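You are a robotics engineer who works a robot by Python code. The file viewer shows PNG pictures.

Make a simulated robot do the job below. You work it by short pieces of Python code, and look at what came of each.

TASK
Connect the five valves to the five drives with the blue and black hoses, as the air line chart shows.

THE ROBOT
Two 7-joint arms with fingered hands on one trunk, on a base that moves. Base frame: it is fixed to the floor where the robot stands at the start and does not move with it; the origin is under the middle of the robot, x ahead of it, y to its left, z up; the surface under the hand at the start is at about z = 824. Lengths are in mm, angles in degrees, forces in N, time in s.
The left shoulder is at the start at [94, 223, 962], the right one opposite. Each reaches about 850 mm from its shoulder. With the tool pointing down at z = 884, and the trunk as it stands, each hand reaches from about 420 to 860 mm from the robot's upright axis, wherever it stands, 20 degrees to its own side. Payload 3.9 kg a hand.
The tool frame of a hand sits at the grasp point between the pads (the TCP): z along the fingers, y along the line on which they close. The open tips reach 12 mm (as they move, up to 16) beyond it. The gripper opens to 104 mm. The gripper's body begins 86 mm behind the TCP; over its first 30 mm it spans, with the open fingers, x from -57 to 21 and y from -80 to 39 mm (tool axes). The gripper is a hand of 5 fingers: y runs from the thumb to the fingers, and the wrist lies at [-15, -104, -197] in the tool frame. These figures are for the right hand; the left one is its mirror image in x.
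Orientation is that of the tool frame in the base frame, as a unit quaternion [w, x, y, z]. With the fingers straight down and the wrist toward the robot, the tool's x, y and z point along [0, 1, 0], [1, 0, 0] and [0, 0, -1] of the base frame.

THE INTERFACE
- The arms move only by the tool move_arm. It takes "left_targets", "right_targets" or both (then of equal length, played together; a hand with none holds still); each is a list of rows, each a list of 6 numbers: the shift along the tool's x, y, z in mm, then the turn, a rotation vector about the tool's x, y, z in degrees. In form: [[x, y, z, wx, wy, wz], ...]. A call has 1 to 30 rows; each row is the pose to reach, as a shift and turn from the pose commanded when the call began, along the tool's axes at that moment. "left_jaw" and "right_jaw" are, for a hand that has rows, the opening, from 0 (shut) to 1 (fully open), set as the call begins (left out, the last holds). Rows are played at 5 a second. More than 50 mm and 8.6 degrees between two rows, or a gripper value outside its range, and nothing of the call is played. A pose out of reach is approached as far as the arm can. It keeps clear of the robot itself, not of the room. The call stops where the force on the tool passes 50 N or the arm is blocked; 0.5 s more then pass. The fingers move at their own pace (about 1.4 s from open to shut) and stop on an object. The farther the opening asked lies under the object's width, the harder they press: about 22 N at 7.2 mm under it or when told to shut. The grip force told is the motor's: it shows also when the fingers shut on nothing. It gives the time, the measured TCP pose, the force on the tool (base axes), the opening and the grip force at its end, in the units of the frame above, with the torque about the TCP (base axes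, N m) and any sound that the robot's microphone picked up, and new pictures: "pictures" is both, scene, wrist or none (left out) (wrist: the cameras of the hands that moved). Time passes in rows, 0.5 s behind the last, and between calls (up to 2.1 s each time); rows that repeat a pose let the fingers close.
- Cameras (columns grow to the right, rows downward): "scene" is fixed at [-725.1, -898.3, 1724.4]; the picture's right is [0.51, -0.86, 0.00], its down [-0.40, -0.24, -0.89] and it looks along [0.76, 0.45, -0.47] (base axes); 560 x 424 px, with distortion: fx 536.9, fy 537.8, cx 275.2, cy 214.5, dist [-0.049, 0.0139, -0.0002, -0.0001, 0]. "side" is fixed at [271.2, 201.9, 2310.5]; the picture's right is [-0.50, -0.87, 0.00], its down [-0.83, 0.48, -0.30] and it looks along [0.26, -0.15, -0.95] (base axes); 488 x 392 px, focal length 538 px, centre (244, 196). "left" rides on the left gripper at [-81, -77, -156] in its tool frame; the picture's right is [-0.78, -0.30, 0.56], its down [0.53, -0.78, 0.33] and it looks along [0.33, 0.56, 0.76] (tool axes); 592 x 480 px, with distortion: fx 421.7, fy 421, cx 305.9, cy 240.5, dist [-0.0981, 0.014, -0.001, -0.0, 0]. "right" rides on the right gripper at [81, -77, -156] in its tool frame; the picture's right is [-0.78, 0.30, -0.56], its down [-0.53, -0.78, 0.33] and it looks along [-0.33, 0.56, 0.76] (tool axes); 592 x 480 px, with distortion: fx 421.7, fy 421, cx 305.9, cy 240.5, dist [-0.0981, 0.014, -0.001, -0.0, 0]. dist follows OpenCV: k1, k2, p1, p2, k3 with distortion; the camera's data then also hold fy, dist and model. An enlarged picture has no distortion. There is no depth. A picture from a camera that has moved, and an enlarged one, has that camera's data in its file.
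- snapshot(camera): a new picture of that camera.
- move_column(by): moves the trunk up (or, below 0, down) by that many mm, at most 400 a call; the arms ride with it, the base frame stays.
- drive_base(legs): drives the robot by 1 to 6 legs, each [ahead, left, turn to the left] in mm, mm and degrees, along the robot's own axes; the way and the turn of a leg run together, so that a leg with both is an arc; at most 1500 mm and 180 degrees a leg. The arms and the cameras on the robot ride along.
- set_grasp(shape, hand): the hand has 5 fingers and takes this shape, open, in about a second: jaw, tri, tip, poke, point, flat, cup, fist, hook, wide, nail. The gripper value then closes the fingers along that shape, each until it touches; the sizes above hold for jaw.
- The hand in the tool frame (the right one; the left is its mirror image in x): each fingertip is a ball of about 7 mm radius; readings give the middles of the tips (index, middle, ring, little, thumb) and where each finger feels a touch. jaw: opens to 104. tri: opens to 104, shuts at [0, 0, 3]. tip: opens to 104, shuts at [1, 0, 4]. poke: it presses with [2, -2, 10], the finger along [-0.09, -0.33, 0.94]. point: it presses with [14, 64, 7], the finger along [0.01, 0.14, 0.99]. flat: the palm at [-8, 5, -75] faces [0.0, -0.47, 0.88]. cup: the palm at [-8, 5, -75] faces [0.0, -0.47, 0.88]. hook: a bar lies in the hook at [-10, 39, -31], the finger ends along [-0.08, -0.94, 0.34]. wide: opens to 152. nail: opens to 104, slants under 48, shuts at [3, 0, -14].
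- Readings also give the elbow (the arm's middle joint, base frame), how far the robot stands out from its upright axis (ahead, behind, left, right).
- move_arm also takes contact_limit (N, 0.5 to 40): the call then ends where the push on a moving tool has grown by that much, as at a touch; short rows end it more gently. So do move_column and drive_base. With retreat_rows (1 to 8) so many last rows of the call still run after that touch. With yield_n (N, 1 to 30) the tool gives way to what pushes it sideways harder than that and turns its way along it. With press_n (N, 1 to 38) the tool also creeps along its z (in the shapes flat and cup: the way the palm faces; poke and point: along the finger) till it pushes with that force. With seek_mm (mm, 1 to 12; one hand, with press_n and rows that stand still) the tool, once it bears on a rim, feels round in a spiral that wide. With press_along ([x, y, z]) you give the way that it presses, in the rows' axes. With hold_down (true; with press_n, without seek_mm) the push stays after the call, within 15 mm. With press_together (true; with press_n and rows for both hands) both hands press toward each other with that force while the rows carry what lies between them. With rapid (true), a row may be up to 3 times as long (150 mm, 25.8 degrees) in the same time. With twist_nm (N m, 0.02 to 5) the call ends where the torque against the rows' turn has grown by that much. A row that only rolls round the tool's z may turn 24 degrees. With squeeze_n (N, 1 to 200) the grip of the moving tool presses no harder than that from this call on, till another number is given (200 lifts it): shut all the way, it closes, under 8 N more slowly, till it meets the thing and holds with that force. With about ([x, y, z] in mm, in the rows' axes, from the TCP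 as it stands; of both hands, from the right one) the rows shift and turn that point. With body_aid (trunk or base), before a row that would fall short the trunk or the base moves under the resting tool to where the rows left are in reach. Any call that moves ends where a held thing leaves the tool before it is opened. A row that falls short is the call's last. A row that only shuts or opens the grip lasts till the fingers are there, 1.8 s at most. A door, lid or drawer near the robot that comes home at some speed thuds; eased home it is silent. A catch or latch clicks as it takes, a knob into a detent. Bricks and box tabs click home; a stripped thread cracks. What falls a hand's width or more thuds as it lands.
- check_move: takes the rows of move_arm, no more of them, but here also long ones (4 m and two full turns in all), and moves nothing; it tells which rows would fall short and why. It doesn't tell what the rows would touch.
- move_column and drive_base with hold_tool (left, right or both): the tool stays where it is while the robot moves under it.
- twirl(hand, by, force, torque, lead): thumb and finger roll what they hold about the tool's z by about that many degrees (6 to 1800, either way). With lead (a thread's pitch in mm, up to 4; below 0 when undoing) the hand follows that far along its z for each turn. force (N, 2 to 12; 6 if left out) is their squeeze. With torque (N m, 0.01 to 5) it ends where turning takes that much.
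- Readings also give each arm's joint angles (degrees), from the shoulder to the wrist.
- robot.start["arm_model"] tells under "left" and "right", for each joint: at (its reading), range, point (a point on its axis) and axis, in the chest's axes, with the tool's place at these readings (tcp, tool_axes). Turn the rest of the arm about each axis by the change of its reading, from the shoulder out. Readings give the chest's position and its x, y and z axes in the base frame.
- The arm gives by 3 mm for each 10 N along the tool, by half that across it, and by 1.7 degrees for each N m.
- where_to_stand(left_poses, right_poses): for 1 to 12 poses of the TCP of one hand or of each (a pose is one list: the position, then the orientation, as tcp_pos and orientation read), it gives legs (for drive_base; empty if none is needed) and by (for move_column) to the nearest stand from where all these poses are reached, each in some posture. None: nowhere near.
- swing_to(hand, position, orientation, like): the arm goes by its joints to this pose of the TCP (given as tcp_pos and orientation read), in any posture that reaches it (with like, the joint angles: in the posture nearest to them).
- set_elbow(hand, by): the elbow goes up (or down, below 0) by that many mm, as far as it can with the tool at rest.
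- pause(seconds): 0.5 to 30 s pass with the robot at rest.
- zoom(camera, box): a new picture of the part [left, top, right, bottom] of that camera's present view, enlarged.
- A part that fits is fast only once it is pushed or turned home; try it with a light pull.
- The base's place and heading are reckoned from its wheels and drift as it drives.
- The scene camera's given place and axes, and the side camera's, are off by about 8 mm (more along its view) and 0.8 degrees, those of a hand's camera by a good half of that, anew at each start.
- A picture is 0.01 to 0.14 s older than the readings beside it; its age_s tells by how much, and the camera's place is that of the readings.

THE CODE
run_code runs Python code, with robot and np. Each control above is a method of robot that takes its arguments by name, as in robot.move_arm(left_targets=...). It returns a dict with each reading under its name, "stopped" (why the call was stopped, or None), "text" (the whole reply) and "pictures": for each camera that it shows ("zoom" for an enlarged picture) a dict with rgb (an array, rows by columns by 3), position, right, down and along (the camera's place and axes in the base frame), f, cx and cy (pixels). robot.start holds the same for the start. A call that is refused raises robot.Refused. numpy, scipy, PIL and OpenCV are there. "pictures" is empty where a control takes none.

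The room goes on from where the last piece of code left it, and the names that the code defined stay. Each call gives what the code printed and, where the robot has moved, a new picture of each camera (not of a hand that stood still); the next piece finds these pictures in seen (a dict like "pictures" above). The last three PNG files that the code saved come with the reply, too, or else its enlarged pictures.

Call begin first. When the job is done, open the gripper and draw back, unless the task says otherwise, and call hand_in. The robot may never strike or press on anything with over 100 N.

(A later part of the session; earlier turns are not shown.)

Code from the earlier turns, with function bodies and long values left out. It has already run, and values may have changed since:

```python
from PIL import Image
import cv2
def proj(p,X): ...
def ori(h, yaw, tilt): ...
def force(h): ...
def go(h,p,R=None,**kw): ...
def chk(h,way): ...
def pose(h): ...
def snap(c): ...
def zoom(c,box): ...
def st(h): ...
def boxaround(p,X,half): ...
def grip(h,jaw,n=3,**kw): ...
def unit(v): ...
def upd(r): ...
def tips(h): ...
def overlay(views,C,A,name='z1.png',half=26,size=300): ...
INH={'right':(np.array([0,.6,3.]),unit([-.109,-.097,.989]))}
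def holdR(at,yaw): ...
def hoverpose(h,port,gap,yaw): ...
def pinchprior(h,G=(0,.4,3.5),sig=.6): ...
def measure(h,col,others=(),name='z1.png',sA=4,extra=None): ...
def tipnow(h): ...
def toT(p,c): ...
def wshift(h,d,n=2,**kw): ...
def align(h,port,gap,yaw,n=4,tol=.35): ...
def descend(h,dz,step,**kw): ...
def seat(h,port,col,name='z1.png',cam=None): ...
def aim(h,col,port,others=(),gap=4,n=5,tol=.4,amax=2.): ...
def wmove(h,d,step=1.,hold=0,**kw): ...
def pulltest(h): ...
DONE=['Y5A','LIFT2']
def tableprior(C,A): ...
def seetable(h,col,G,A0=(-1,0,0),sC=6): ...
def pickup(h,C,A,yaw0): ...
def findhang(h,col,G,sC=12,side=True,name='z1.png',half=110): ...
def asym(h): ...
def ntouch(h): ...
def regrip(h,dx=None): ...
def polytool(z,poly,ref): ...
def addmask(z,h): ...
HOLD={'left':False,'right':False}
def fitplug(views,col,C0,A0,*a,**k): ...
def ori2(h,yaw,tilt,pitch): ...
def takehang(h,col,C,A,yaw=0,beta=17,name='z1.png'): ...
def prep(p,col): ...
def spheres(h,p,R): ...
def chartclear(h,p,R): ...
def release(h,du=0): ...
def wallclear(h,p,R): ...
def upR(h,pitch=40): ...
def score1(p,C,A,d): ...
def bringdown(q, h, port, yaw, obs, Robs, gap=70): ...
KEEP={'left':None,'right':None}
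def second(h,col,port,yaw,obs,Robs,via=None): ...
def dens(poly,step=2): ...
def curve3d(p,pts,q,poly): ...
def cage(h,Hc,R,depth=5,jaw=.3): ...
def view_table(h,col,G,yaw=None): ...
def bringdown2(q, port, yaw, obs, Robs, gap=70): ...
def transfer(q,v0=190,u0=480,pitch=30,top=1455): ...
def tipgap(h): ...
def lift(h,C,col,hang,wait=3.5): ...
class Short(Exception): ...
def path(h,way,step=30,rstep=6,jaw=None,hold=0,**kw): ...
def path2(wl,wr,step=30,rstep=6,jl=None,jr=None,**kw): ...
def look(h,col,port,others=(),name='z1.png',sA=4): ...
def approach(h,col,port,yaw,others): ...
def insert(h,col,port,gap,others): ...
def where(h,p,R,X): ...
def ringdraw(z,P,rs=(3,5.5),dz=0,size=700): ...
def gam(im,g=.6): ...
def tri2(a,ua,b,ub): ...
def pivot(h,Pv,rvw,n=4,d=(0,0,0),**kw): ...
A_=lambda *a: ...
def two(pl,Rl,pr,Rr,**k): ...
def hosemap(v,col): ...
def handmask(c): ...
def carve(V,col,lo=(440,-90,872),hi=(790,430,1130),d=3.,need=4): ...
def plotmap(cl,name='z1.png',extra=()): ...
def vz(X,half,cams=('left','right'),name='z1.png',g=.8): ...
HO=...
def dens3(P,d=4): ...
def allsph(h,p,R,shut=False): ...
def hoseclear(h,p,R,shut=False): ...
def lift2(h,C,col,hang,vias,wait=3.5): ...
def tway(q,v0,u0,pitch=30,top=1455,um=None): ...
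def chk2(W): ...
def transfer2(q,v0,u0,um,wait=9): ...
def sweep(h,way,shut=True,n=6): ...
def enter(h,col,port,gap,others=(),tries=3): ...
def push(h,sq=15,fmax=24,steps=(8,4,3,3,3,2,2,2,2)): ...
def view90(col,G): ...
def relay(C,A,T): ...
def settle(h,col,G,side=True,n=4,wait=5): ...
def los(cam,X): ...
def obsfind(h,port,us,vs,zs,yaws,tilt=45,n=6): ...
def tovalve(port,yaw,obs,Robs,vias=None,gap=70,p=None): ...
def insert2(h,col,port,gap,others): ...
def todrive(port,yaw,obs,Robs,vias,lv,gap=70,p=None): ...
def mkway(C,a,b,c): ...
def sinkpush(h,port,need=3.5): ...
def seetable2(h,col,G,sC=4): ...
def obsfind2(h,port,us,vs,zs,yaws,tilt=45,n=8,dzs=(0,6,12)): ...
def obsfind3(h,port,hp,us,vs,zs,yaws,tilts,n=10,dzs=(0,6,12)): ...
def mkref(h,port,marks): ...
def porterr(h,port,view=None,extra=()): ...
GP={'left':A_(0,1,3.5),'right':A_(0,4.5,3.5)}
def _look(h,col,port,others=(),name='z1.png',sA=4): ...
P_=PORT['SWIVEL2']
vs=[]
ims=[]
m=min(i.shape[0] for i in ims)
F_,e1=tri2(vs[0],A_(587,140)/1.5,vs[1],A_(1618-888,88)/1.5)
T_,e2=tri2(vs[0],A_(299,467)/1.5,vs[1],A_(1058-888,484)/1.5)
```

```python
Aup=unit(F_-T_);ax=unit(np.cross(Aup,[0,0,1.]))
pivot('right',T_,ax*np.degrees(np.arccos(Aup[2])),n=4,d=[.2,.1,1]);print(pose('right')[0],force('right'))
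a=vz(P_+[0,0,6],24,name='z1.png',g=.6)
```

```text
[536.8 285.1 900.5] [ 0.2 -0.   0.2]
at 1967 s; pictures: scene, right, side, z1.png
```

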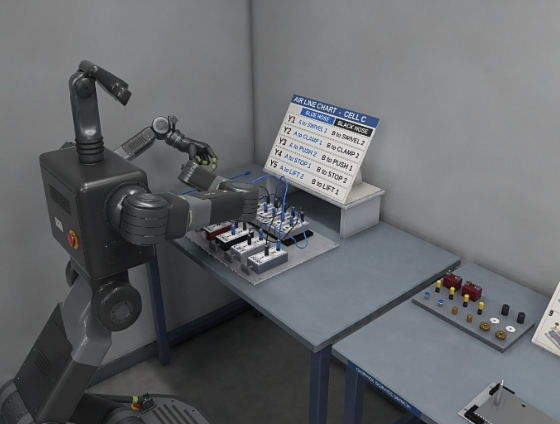

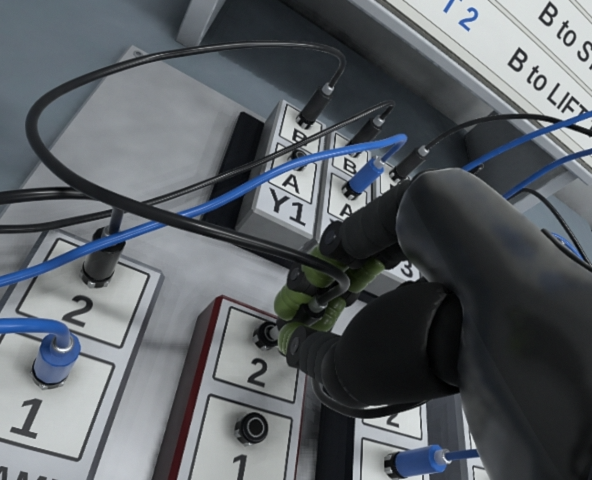

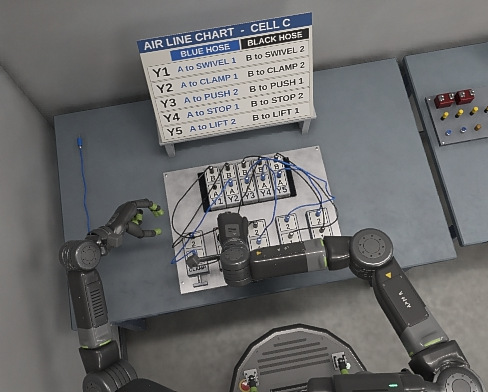

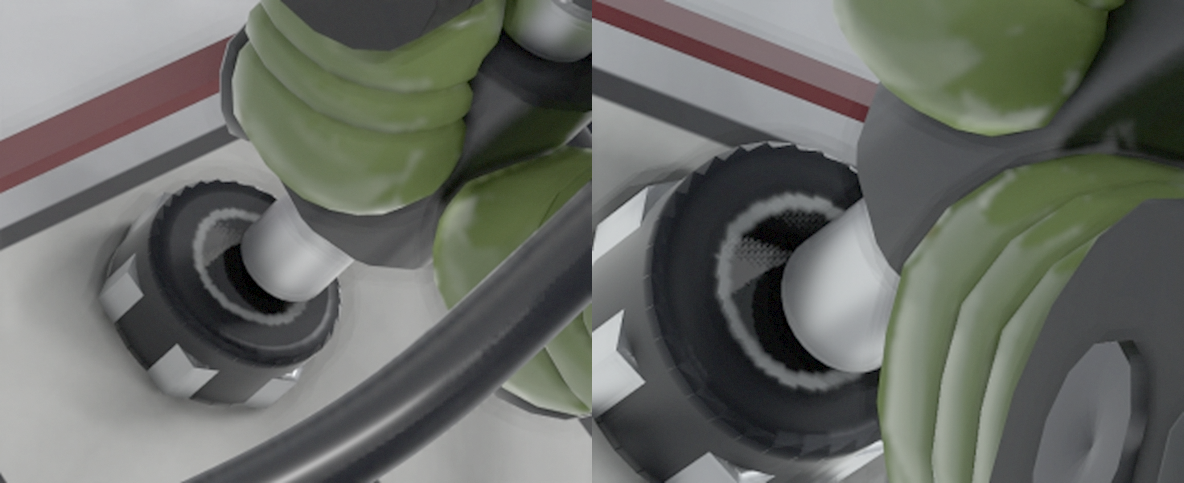

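```python
def tiprel(a,P,ringL,tipL,ringR,tipR):
    oL=proj(a[0],P)[0]-A_(*ringL);oR=proj(a[1],P)[0]-(A_(*ringR)-[592,0])
    X,e=tri2(a[0],A_(*tipL)+oL,a[1],A_(*tipR)-[592,0]+oR);print('tip rel',np.round(X-P,2).tolist(),round(e,2));return X-P
d=tiprel(a,P_,(252,266),(285,261),(803,292),(848,306))
wmove('right',[-d[0],-d[1],0],1,hold=1)
a=vz(P_+[0,0,6],24,name='z1.png',g=.6)
z0=pose('right')[0][2];r=wmove('right',[0,0,-8],1,contact_limit=3.);print(pose('right')[0],z0-pose('right')[0][2],force('right'),bool(r['stopped']))
a=vz(P_+[0,0,6],24,name='z2.png',g=.6)
```

```text
tip rel [-0.87, -1.26, 1.78] 0.13
[538.4 285.8 893.5] 6.7000000000000455 [-0.5 -0.8  1.8] True
at 1970 s; pictures: scene, right, side, z1.png, z2.png
```

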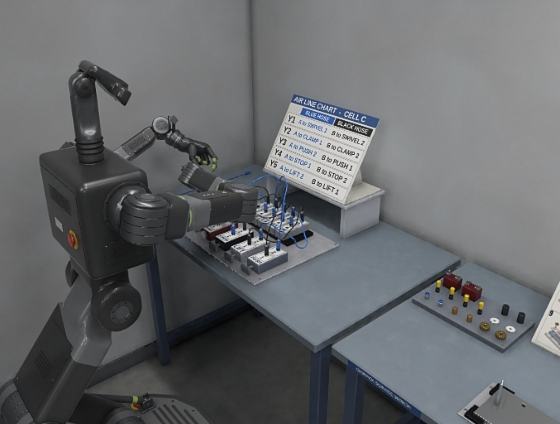

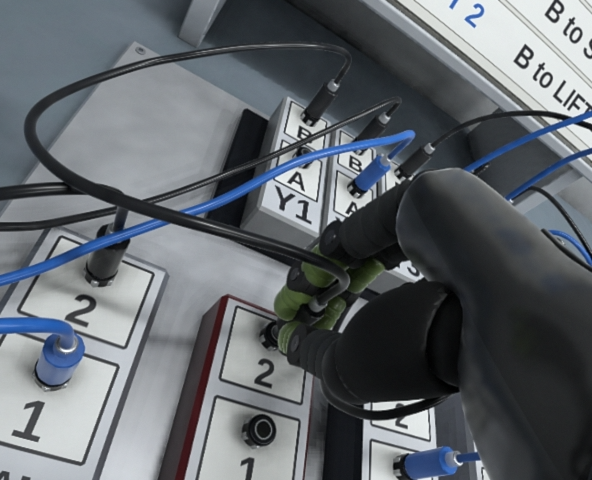

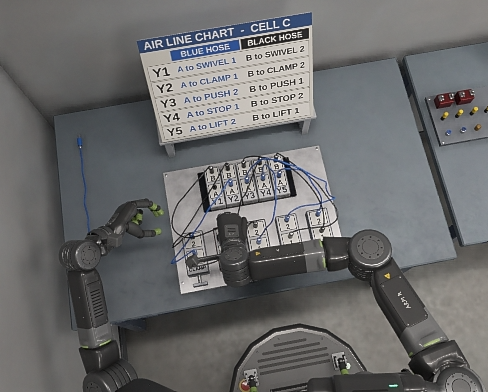

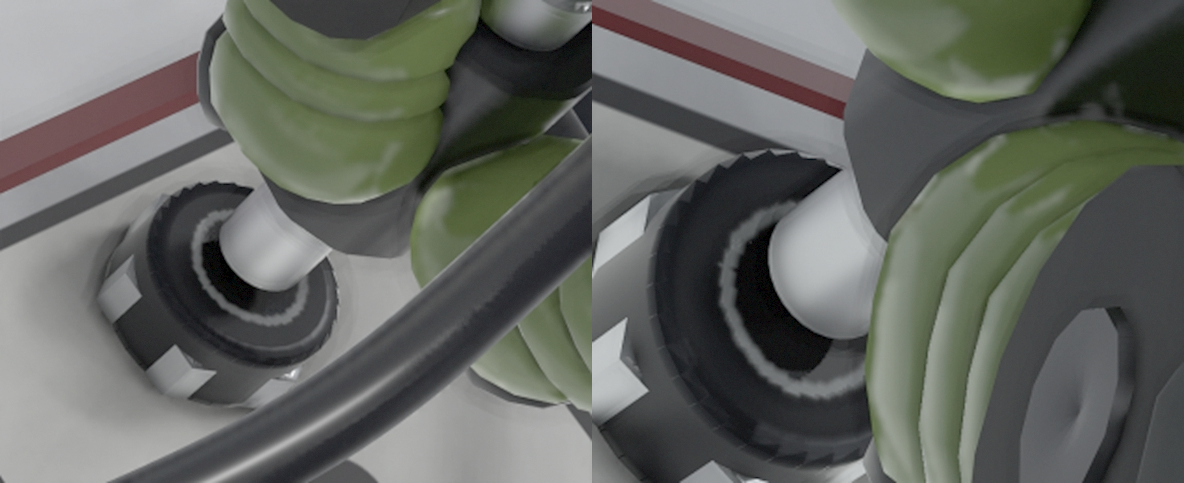

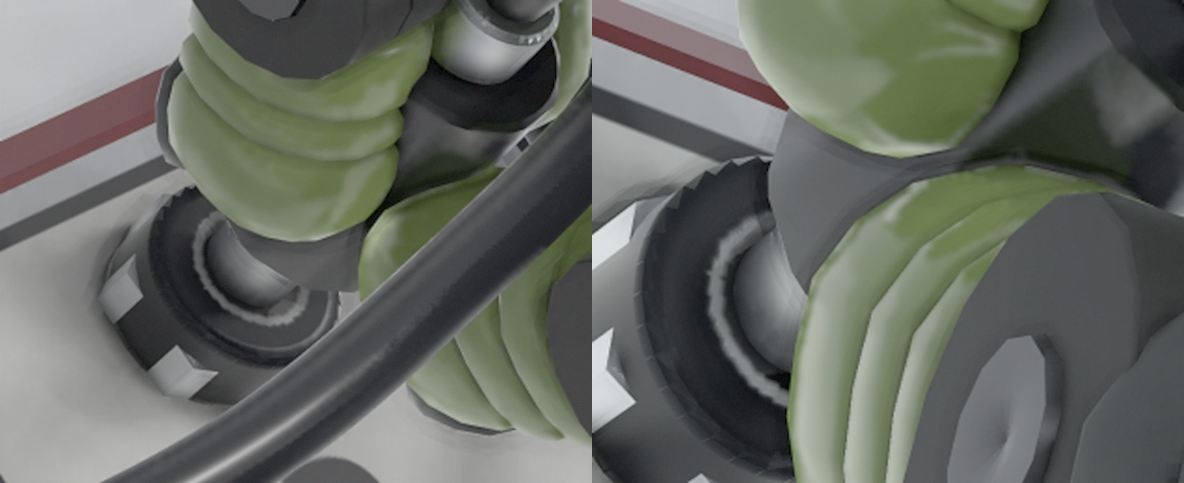

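```python
ok=sinkpush('right','SWIVEL2',need=2);print(ok,DONE[-2:]);tips('right')
vs=vz(P_+[0,0,14],34,name='z2.png',g=.6)
```

```text
sink -0.4 [-0.7 -0.8  3.6] []
   sink 3.3 [-0.2 -0.9  5. ] []
   sink 3.5 [-1.5 -1.9  5.5] []
   sink 4.0 [-0.9 -1.4  8.2] []
   push 4 went 3.4 F [-0.8 -1.9 14.1] grip 14.3 1.6 [] 
   push 7 went 2.6 F [-3.1 -2.4 16.7] grip 15.0 1.5 [] 
   push 10 went 8.6 F [-3.5 -1.4 14.7] grip 15.1 1.5 ['heard: snap'] 
   pull -5.5 rose 0.0 []
True ['Y1B', 'SWIVEL2']
right open 0.0 grip 15.4 [[8.7, 9.6, 4.0], [-9.9, 3.2, 0.9], [0.6, -2.1, 2.0]] [[5.8, 10.7, 8.1], [-5.5, 10.8, -2.1], None, None, [0.2, 2.6, 2.5]]
at 1979 s; pictures: scene, right, side, z2.png
```

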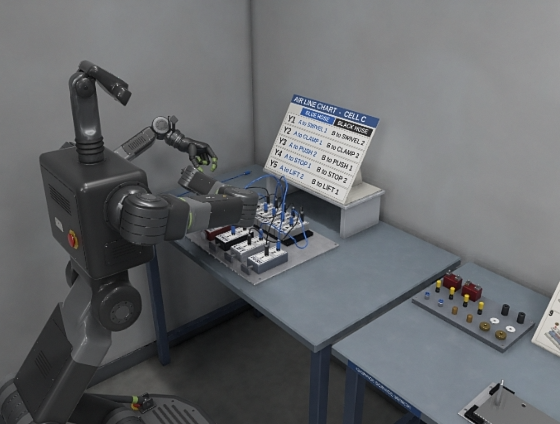

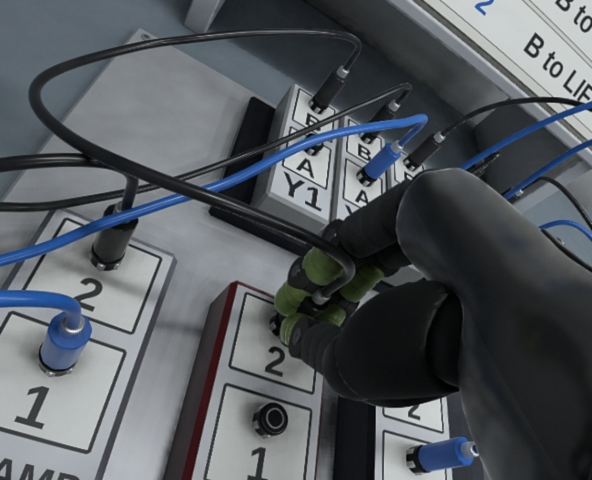

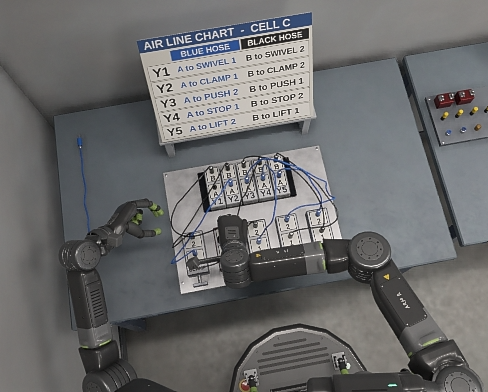

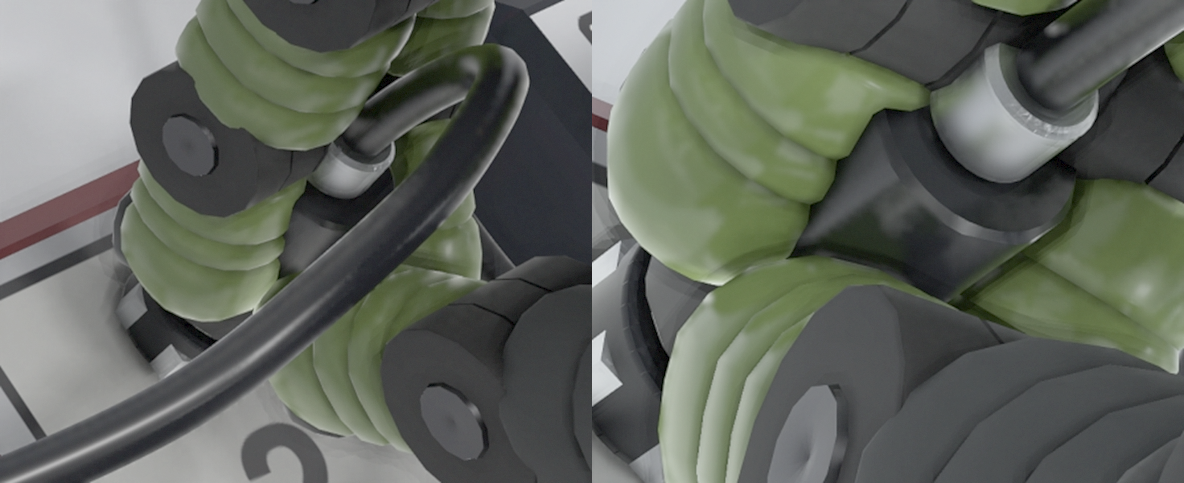

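```python
grip('right',.36,n=4);HOLD['right']=False;p,R=pose('right');print(force('right'))
r=path('right',[(p+[1,-10,18],R),(p+[0,-24,55],R),(p+[-25,-40,100],R),(p+[-60,-50,150],R)],step=8,contact_limit=4);st('right')
seat('right','SWIVEL2','black',name='z1.png')
V=[snap('left'),snap('right')]
path2([(A_(640,480,1040),ori('left',-30,35))],[(A_(520,230,1100),ori('right',15,20))],step=20,jl=.3,jr=.3);V+=[snap('left'),snap('right')]
path2([(A_(560,440,1070),ori('left',-5,12))],[(A_(640,170,1140),ori('right',25,30))],step=20);V+=[snap('left'),snap('right')]
Image.fromarray(np.vstack([np.hstack([V[i]['rgb'] for i in (0,2,4)]),np.hstack([V[i]['rgb'] for i in (1,3,5)])])).save('z2.png')
CL={c:carve(V,c,lo=(440,200,872),hi=(790,470,1060),d=2.5,need=4) for c in('blue','black')};plotmap(CL,'z3.png')
```

```text
[0.5 0.7 0.2]
right [ 475.7  235.5 1034.6] F [-0.4 -0.1 -0.3] open 37.1 grip 0.1 q [93.9, -0.7, -86.4, 101.9, 47.7, -102.8, 105.4] elb [ 386.9  -79.8 1193.5]
  seat SWIVEL2 gap -2.59 tilt [-0.097, 0.018, -0.995] score 0.46 rings 1
at 1994 s; pictures: scene, right, left, side, z1.png, z2.png, z3.png
```

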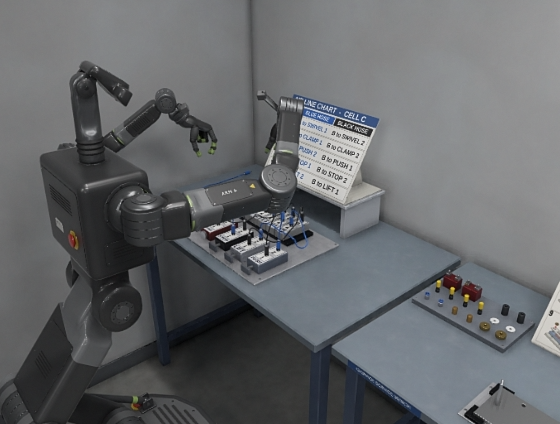

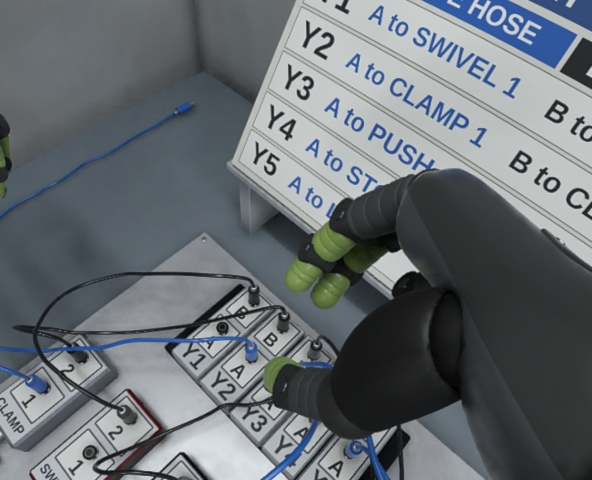

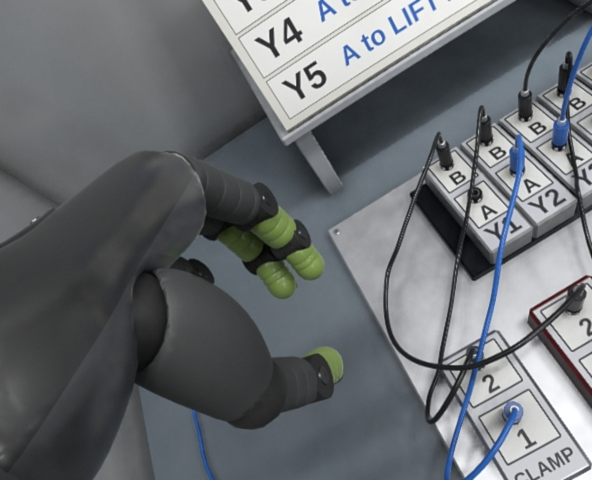

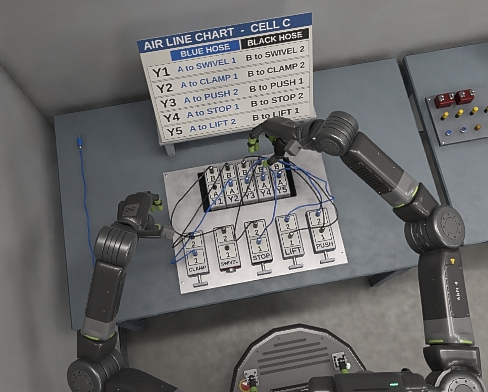

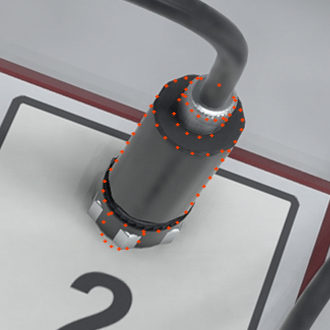

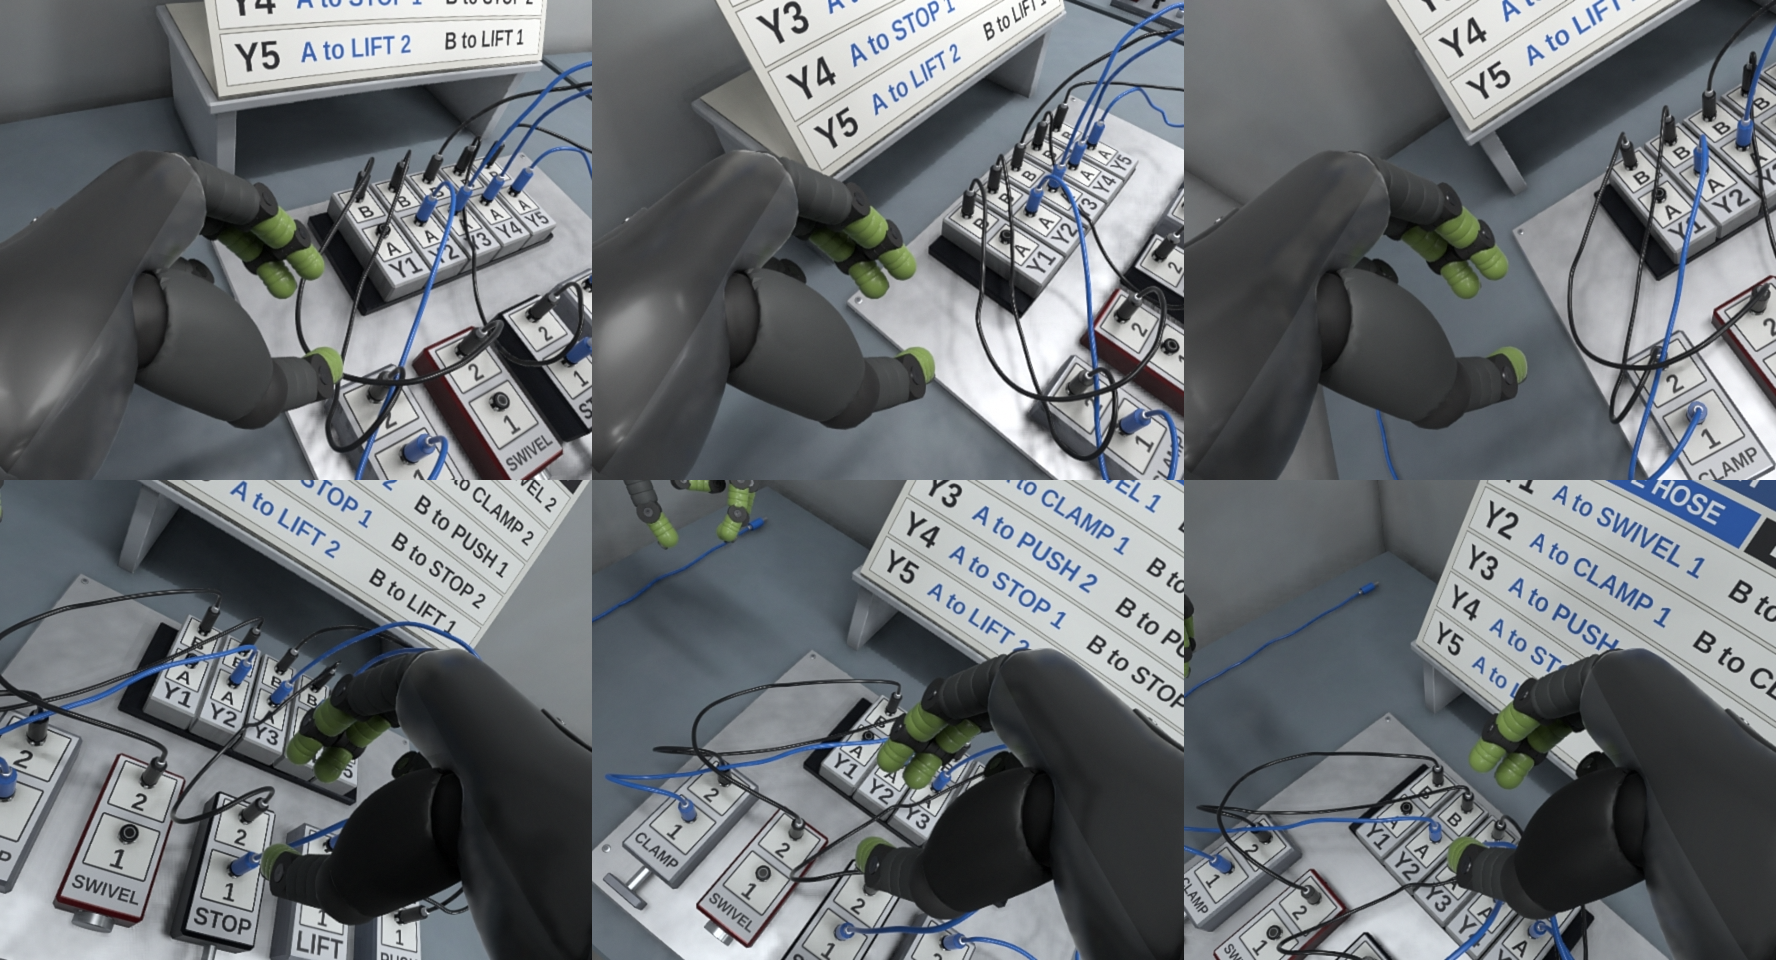

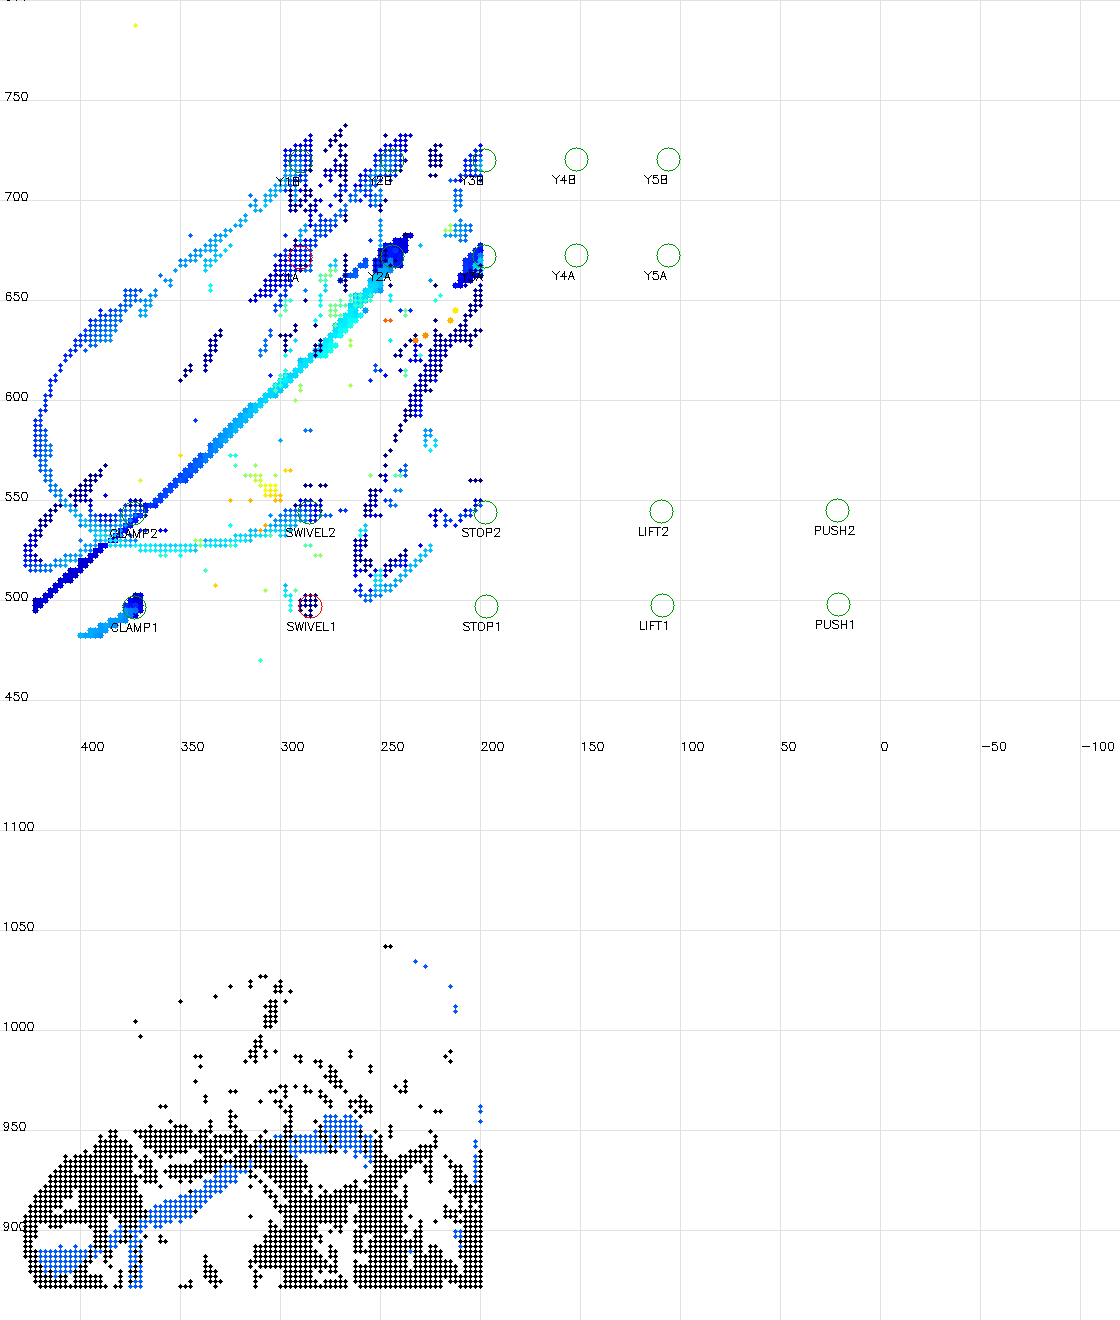

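```python
HO['SWIVEL2']=[(720,290,912),(712,298,933),(690,320,933),(660,358,926),(630,398,915),(595,420,912),(560,416,925),(535,395,940),(526,360,947),(529,325,944),(538,298,930),(544,285,905)]
RL=ori('left',-45,8)
way=[(A_(620,330,1010),RL),(A_(633,301,965),RL),(A_(634,301,888),RL)]
print(sweep('left',way),hoseclear('left',A_(671,335,887),RL,True),chartclear('left',A_(671,335,887),RL),chk('left',way+[(A_(671,335,887),RL)])[:100])
go('right',[640,130,1130],ori('right',20,35))
path('left',way[:2],step=20,jaw=0,squeeze_n=3);r=path('left',way[2:],step=6,contact_limit=3);st('left')
vs=vz([660,305,890],75,name='z1.png')
```

```text
{'CLAMP1': (1, 10), 'CLAMP2': (0, 14), 'SWIVEL2': (-7, 3)} {'CLAMP2': (12, 10), 'SWIVEL2': (-6, 16)} 48.329257869667046 every row is in reach
left fingertips at the last pose, as now bent (base frame): [[746.0, 67.0, 886
left [634.3 300.4 888.1] F [-0.6 -0.5  0.4] open 0.4 grip 3.1 q [55.9, 29.4, -39.0, 69.4, 70.5, -72.6, -22.7] elb [ 307.   491.4 1025.9]
at 2002 s; pictures: scene, right, left, side, z1.png
```

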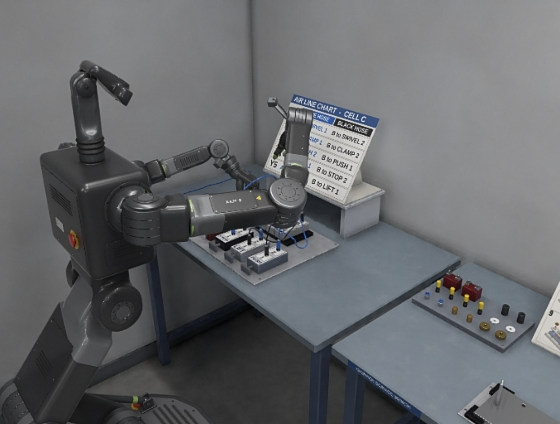

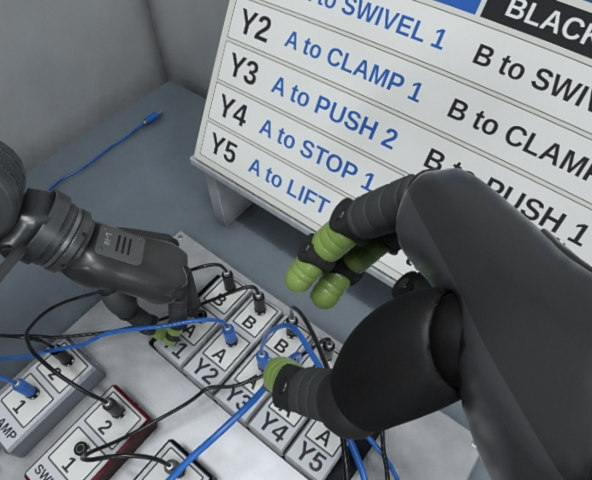

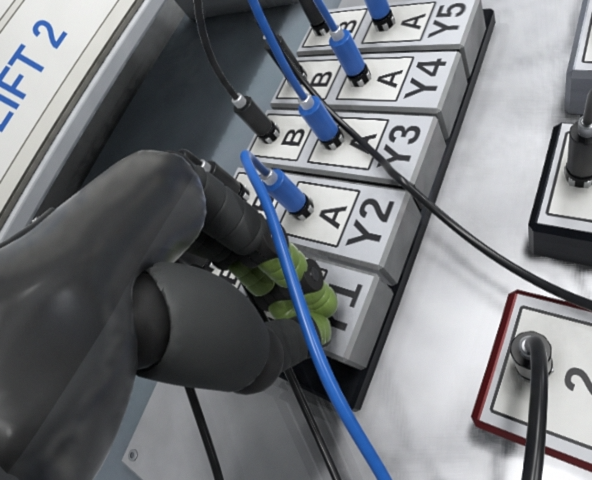

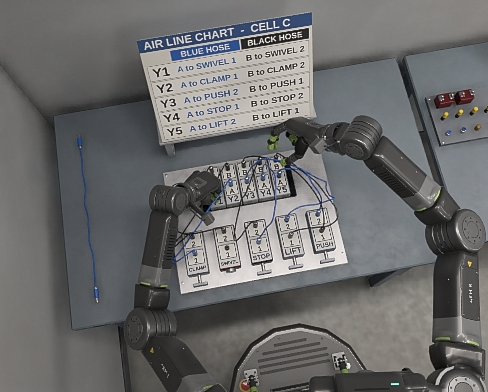

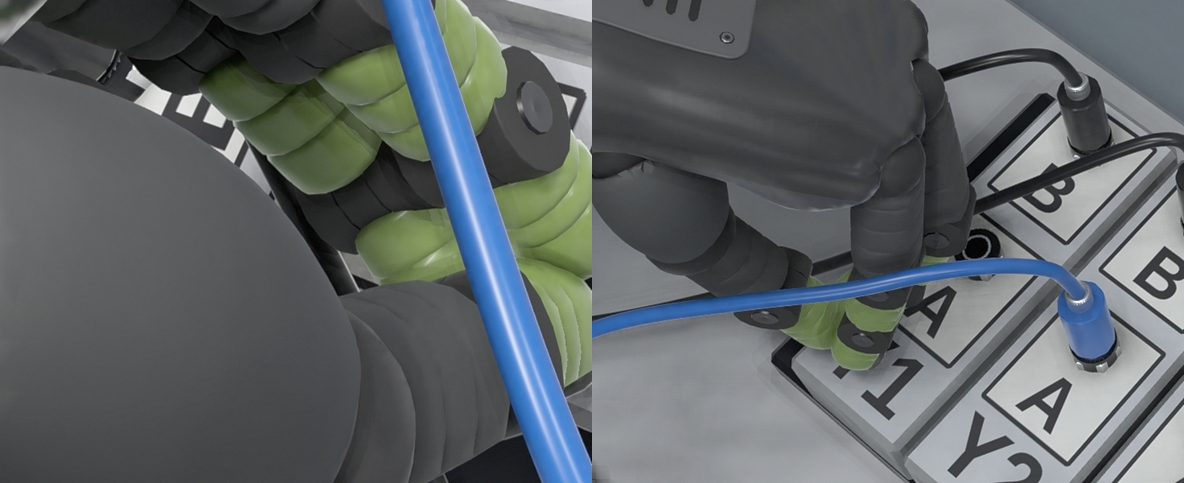

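```python
r=path('left',[(A_(672,336,885),RL)],step=5,contact_limit=4);st('left')
upd(robot.pause(seconds=3))
vs=vz([670,315,890],75,name='z1.png')
r=path('left',[(A_(636,303,890),RL),(A_(633,301,965),RL),(A_(610,345,1020),RL)],step=6,contact_limit=4);st('left')
vs=vz([672,295,890],75,name='z2.png')
```

```text
left [671.6 336.3 884.5] F [-0.1 -0.6 -0.4] open 0.4 grip 3.2 q [61.9, 26.0, -37.8, 51.8, 73.3, -72.8, -35.1] elb [ 328.9  472.1 1047.2]
left [ 608.8  343.9 1020.6] F [-0.5  0.5  0.5] open 0.4 grip 3.3 q [65.2, 37.2, -34.9, 78.4, 77.3, -86.9, -15.7] elb [ 306.7  532.8 1079. ]
at 2022 s; pictures: scene, left, side, z1.png, z2.png
```

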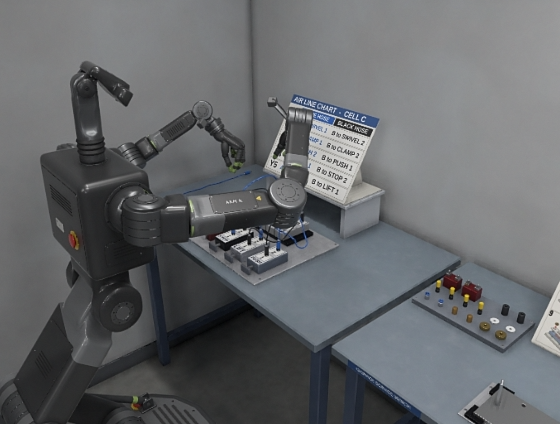

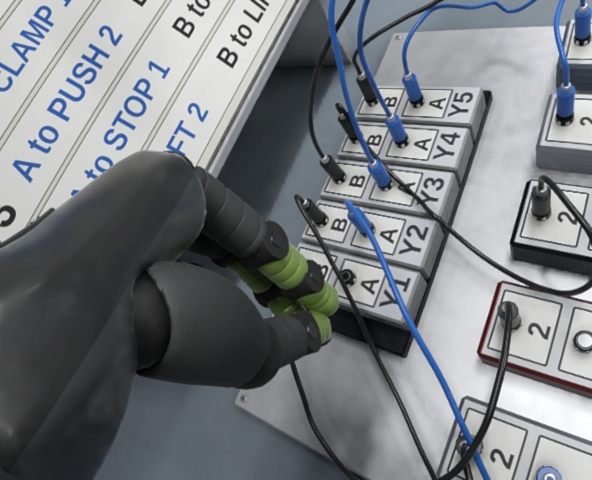

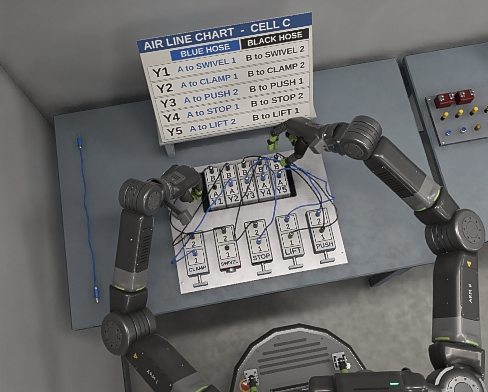

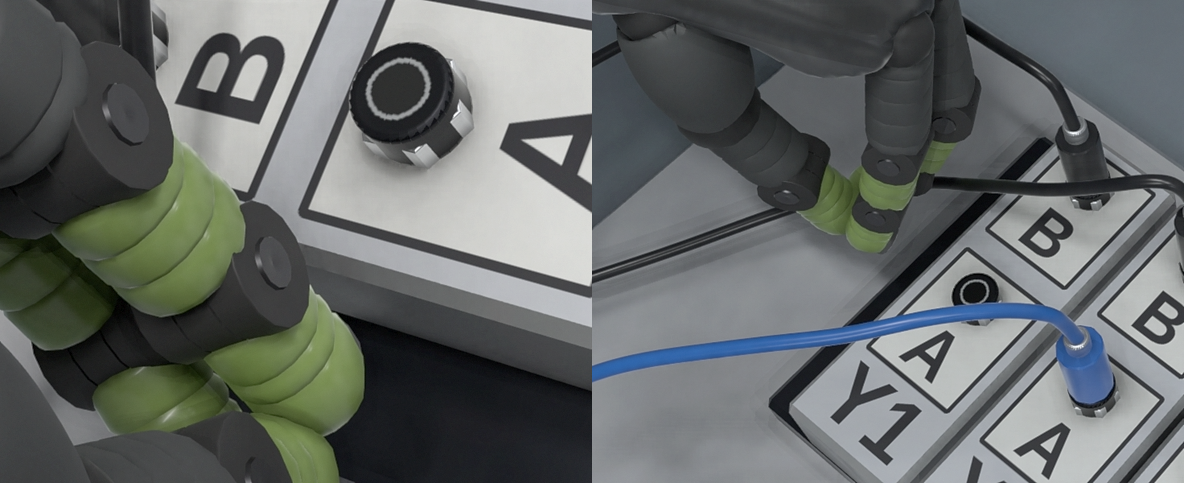

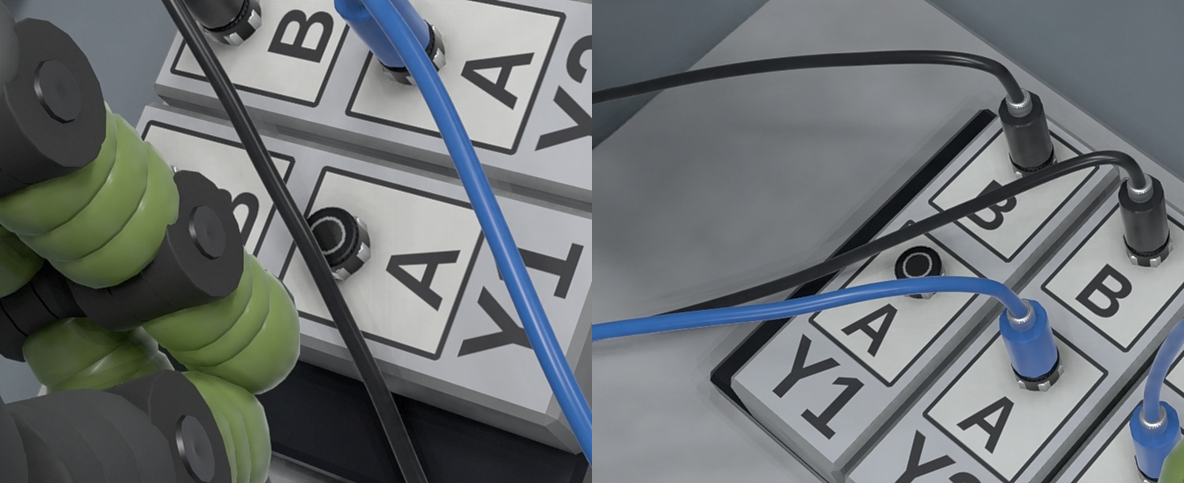

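```python
path2([(A_(560,440,1030),ori('left',-15,5))],[(A_(560,80,1140),ori('right',10,30))],step=20);go('right',[470,60,1130],ori('right',0,25))
print(wallclear('left',A_(421,645,900),ori('left',80,0)),wallclear('left',A_(450,658,833),ori('left',90,0)))
h='left';upd(robot.set_grasp(shape='tip',hand=h));HOLD[h]=False
path(h,[(A_(530,520,990),ori(h,40,0)),(A_(470,600,930),ori(h,75,0)),(A_(425,642,900),ori(h,80,0))],jaw=.28,step=20,contact_limit=6);st(h)
C,A,s=seetable2('left','blue',[449,659],sC=6)
```

```text
51.64159941462185 41.0
left [426.6 642.4 901.5] F [ 0.1  0.8 -0.1] open 31.2 grip 0.0 q [21.7, 73.4, -24.1, 109.5, 37.9, -100.5, 101.3] elb [ 112.7  651.4 1093.7]
  table plug [446.1 658.7 827.7] [-1.0, -0.0, -0.018] 0.8
at 2041 s; pictures: scene, right, left, side, z1.png
```

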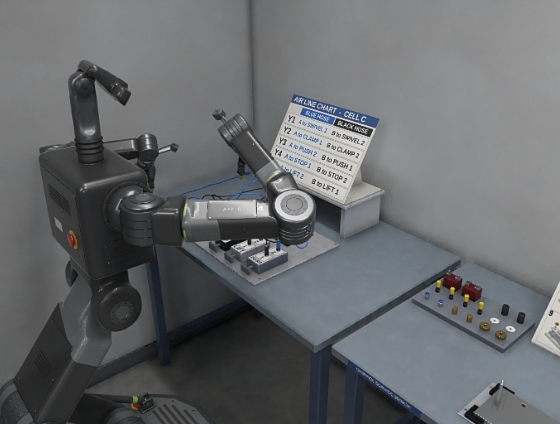

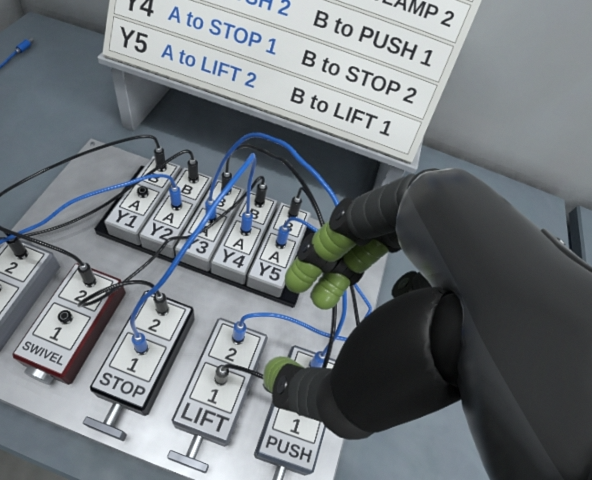

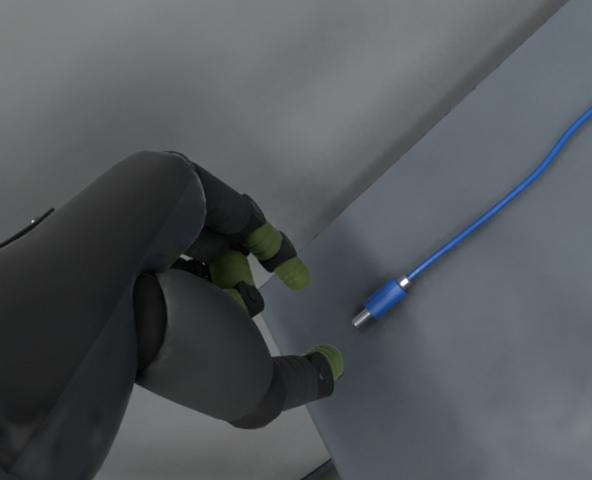

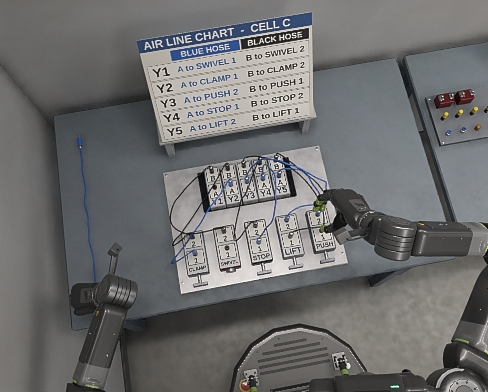

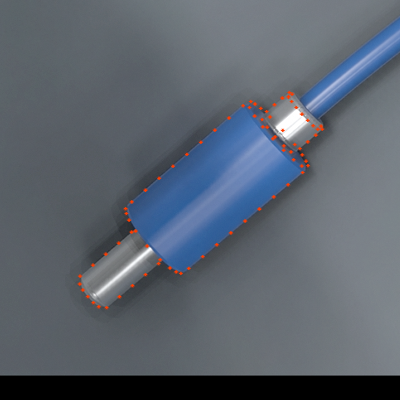

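```python
relay(C,A,[448,522])
C,A,s=seetable2('left','blue',[448,522],sC=8)
way=[(A_(470,515,985),ori('left',80,0)),(A_(520,490,1000),ori('left',40,0)),(A_(560,480,1000),ori('left',-20,0))];print(sweep('left',way,False))
path('left',way,step=25,rstep=8);st('left')
if s>.3: C,A,s=view_table('left','blue',C[:2]);st('left')
```

```text
touch [444.1 661.4 832.5] [-0.5 -0.3  2.2] True
left open 6.1 grip 5.1 [[-1.4, 10.3, 3.5], [8.3, -2.8, -52.6], [0.0, -12.9, 3.4]] [[-1.0, 7.0, 6.9], None, None, None, [-0.1, -7.0, 4.2]]
left open 7.9 grip 5.1 [[-1.4, 10.3, 3.5], [8.8, -2.4, -56.6], [0.0, -12.9, 3.4]] [[-0.7, 6.2, 5.5], None, None, None, [-0.4, -7.1, 5.5]]
90.01766567748928 23.242418118603755 2
  down [449.9 520.9 832.1] [ 0.4 -0.4  0.7]
left [449.8 520.5 901.9] F [0.3 0.3 0. ] open 26.2 grip 0.0 q [62.8, 62.1, -69.7, 111.2, 48.4, -115.3, 130.1] elb [ 209.7  621.8 1110.2]
  table plug [451.4 517.9 827.9] [-0.999, -0.048, -0.023] 0.78
{}
left [ 559.1  480.2 1001. ] F [0.5 0.2 0.2] open 26.2 grip 0.1 q [82.5, 70.7, -76.5, 97.5, 82.9, -58.2, 7.3] elb [ 183.8  642.8 1171.3]
  table plug [449.9 519.  827.1] [-0.998, -0.055, 0.007] 0.62
left [487.6 528.6 900. ] F [ 0.1 -0.2  0.3] open 29.1 grip 0.0 q [69.7, 71.7, -75.8, 78.7, 121.2, -70.8, -77.2] elb [ 172.2  644.9 1142. ]
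at 2068 s; pictures: scene, left, side, z1.png
```

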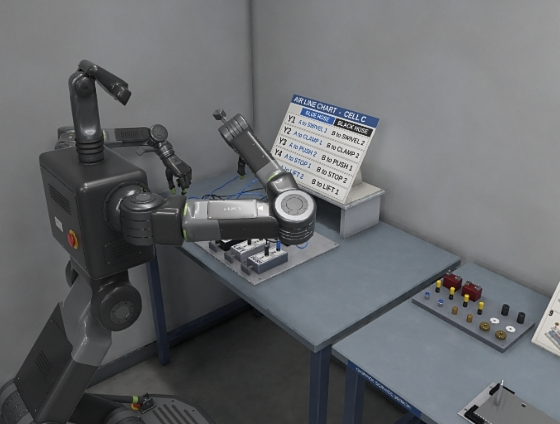

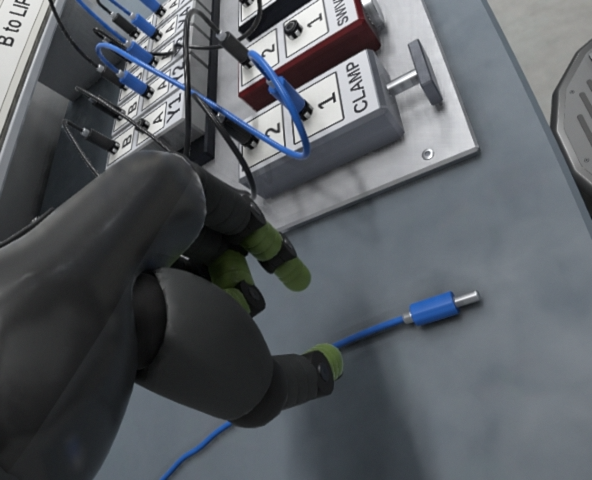

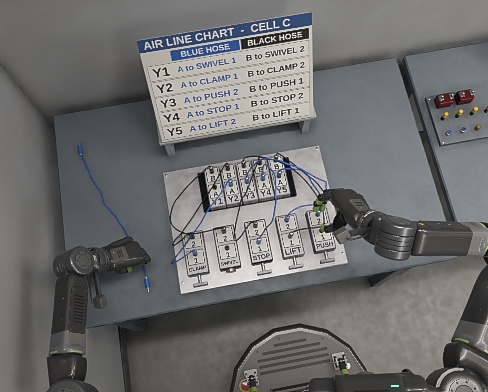

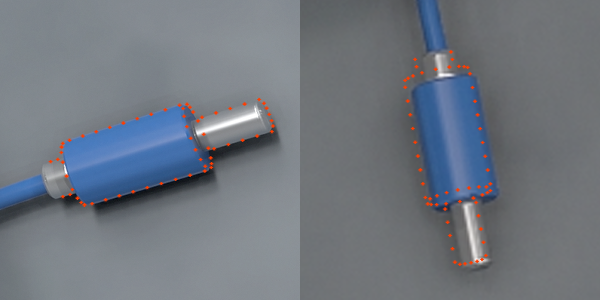

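```python
yw=pickup('left',C,A,-90);print(yw,tipgap('left'),ntouch('left'));st('left')
h='left';u,v=C[:2]
w=[(A_(u+40,v-8,950),ori(h,-70,20)),(A_(585,475,1080),ori(h,-28,40)),(A_(600,475,1240),ori(h,-3,62)),(A_(590,470,1410),ori(h,0,76)),(A_(550,420,1478),ori(h,0,90)),(A_(475,320,1480),ori(h,0,90))]
t=chk('left',w);print(t[:150],[round(wallclear('left',*x)) for x in w])
if t.startswith('every') and tipgap(h)>19.5 and ntouch(h)>=2:
    grip(h,0,n=1,squeeze_n=3)
    path(h,w[:2],step=22,rstep=5);path(h,w[2:3],step=15,rstep=5);path(h,w[3:4],step=9,rstep=5);tips(h);path(h,w[4:5],step=15,rstep=5);tips(h)
    path2([w[5]],[(A_(470,225,1040),ori('right',0,17))],step=16,jr=.3)
    upd(robot.pause(seconds=10));tips(h)
    C,A,s,mv=findhang('right','blue',pose(h)[0]+[0,-8,-459],name='z3.png');print(C,A,s,mv)
```

```text
touch [450.7 517.6 831.5] [0.2 0.5 1.7] True
left open 5.3 grip 5.1 [[-1.4, 11.0, 4.8], [9.3, -3.9, -54.7], [0.3, -10.9, 3.4]] [[-2.0, 7.3, 5.6], None, None, None, [0.5, -5.5, 6.8]]
left open 5.3 grip 5.4 [[-1.4, 11.0, 4.8], [9.5, -3.6, -57.4], [0.3, -10.9, 3.4]] [[-1.5, 5.9, 6.2], None, None, None, [0.3, -6.1, 5.4]]
-86.8423001702472 22.01045206259971 2
left [451.2 518.5 857. ] F [-0.   0.7 -0.4] open 5.3 grip 5.4 q [65.1, 72.2, -78.3, 81.2, 122.5, -70.8, -89.4] elb [ 167.4  649.  1133.2]
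every row is in reach
left fingertips at the last pose, as now bent (base frame): [[563.0, 132.0, 1482.0], [571.0, 196.0, 1471.0], [570.0, 203.0, 1455 [58, 49, 34, 30, 78, 178]
left open 3.9 grip 3.0 [[-1.3, 11.2, 4.9], [8.1, -4.2, -53.0], [0.0, -11.4, 2.8]] [[-1.0, 5.7, 6.0], None, None, None, [0.4, -6.7, 6.2]]
left open 3.9 grip 3.6 [[-1.3, 11.2, 4.9], [8.1, -4.2, -53.0], [0.1, -10.7, 3.3]] [[-0.6, 5.8, 6.0], None, None, None, [-0.1, -5.6, 5.9]]
left open 3.9 grip 3.2 [[-1.3, 11.2, 4.9], [8.1, -4.2, -53.0], [0.1, -10.7, 3.3]] [[-1.2, 6.3, 5.8], None, None, None, [0.2, -6.2, 5.7]]
  hang [ 479.4  313.4 1025.7] -> [ 479.   313.  1026.2] [0.024, 0.002, -1.0] [0.48, 0.31]
[ 479.   313.  1026.2] [ 0.  0. -1.] 0.48 0.8561214850621399
at 2107 s; pictures: scene, right, left, side, z3.png
```

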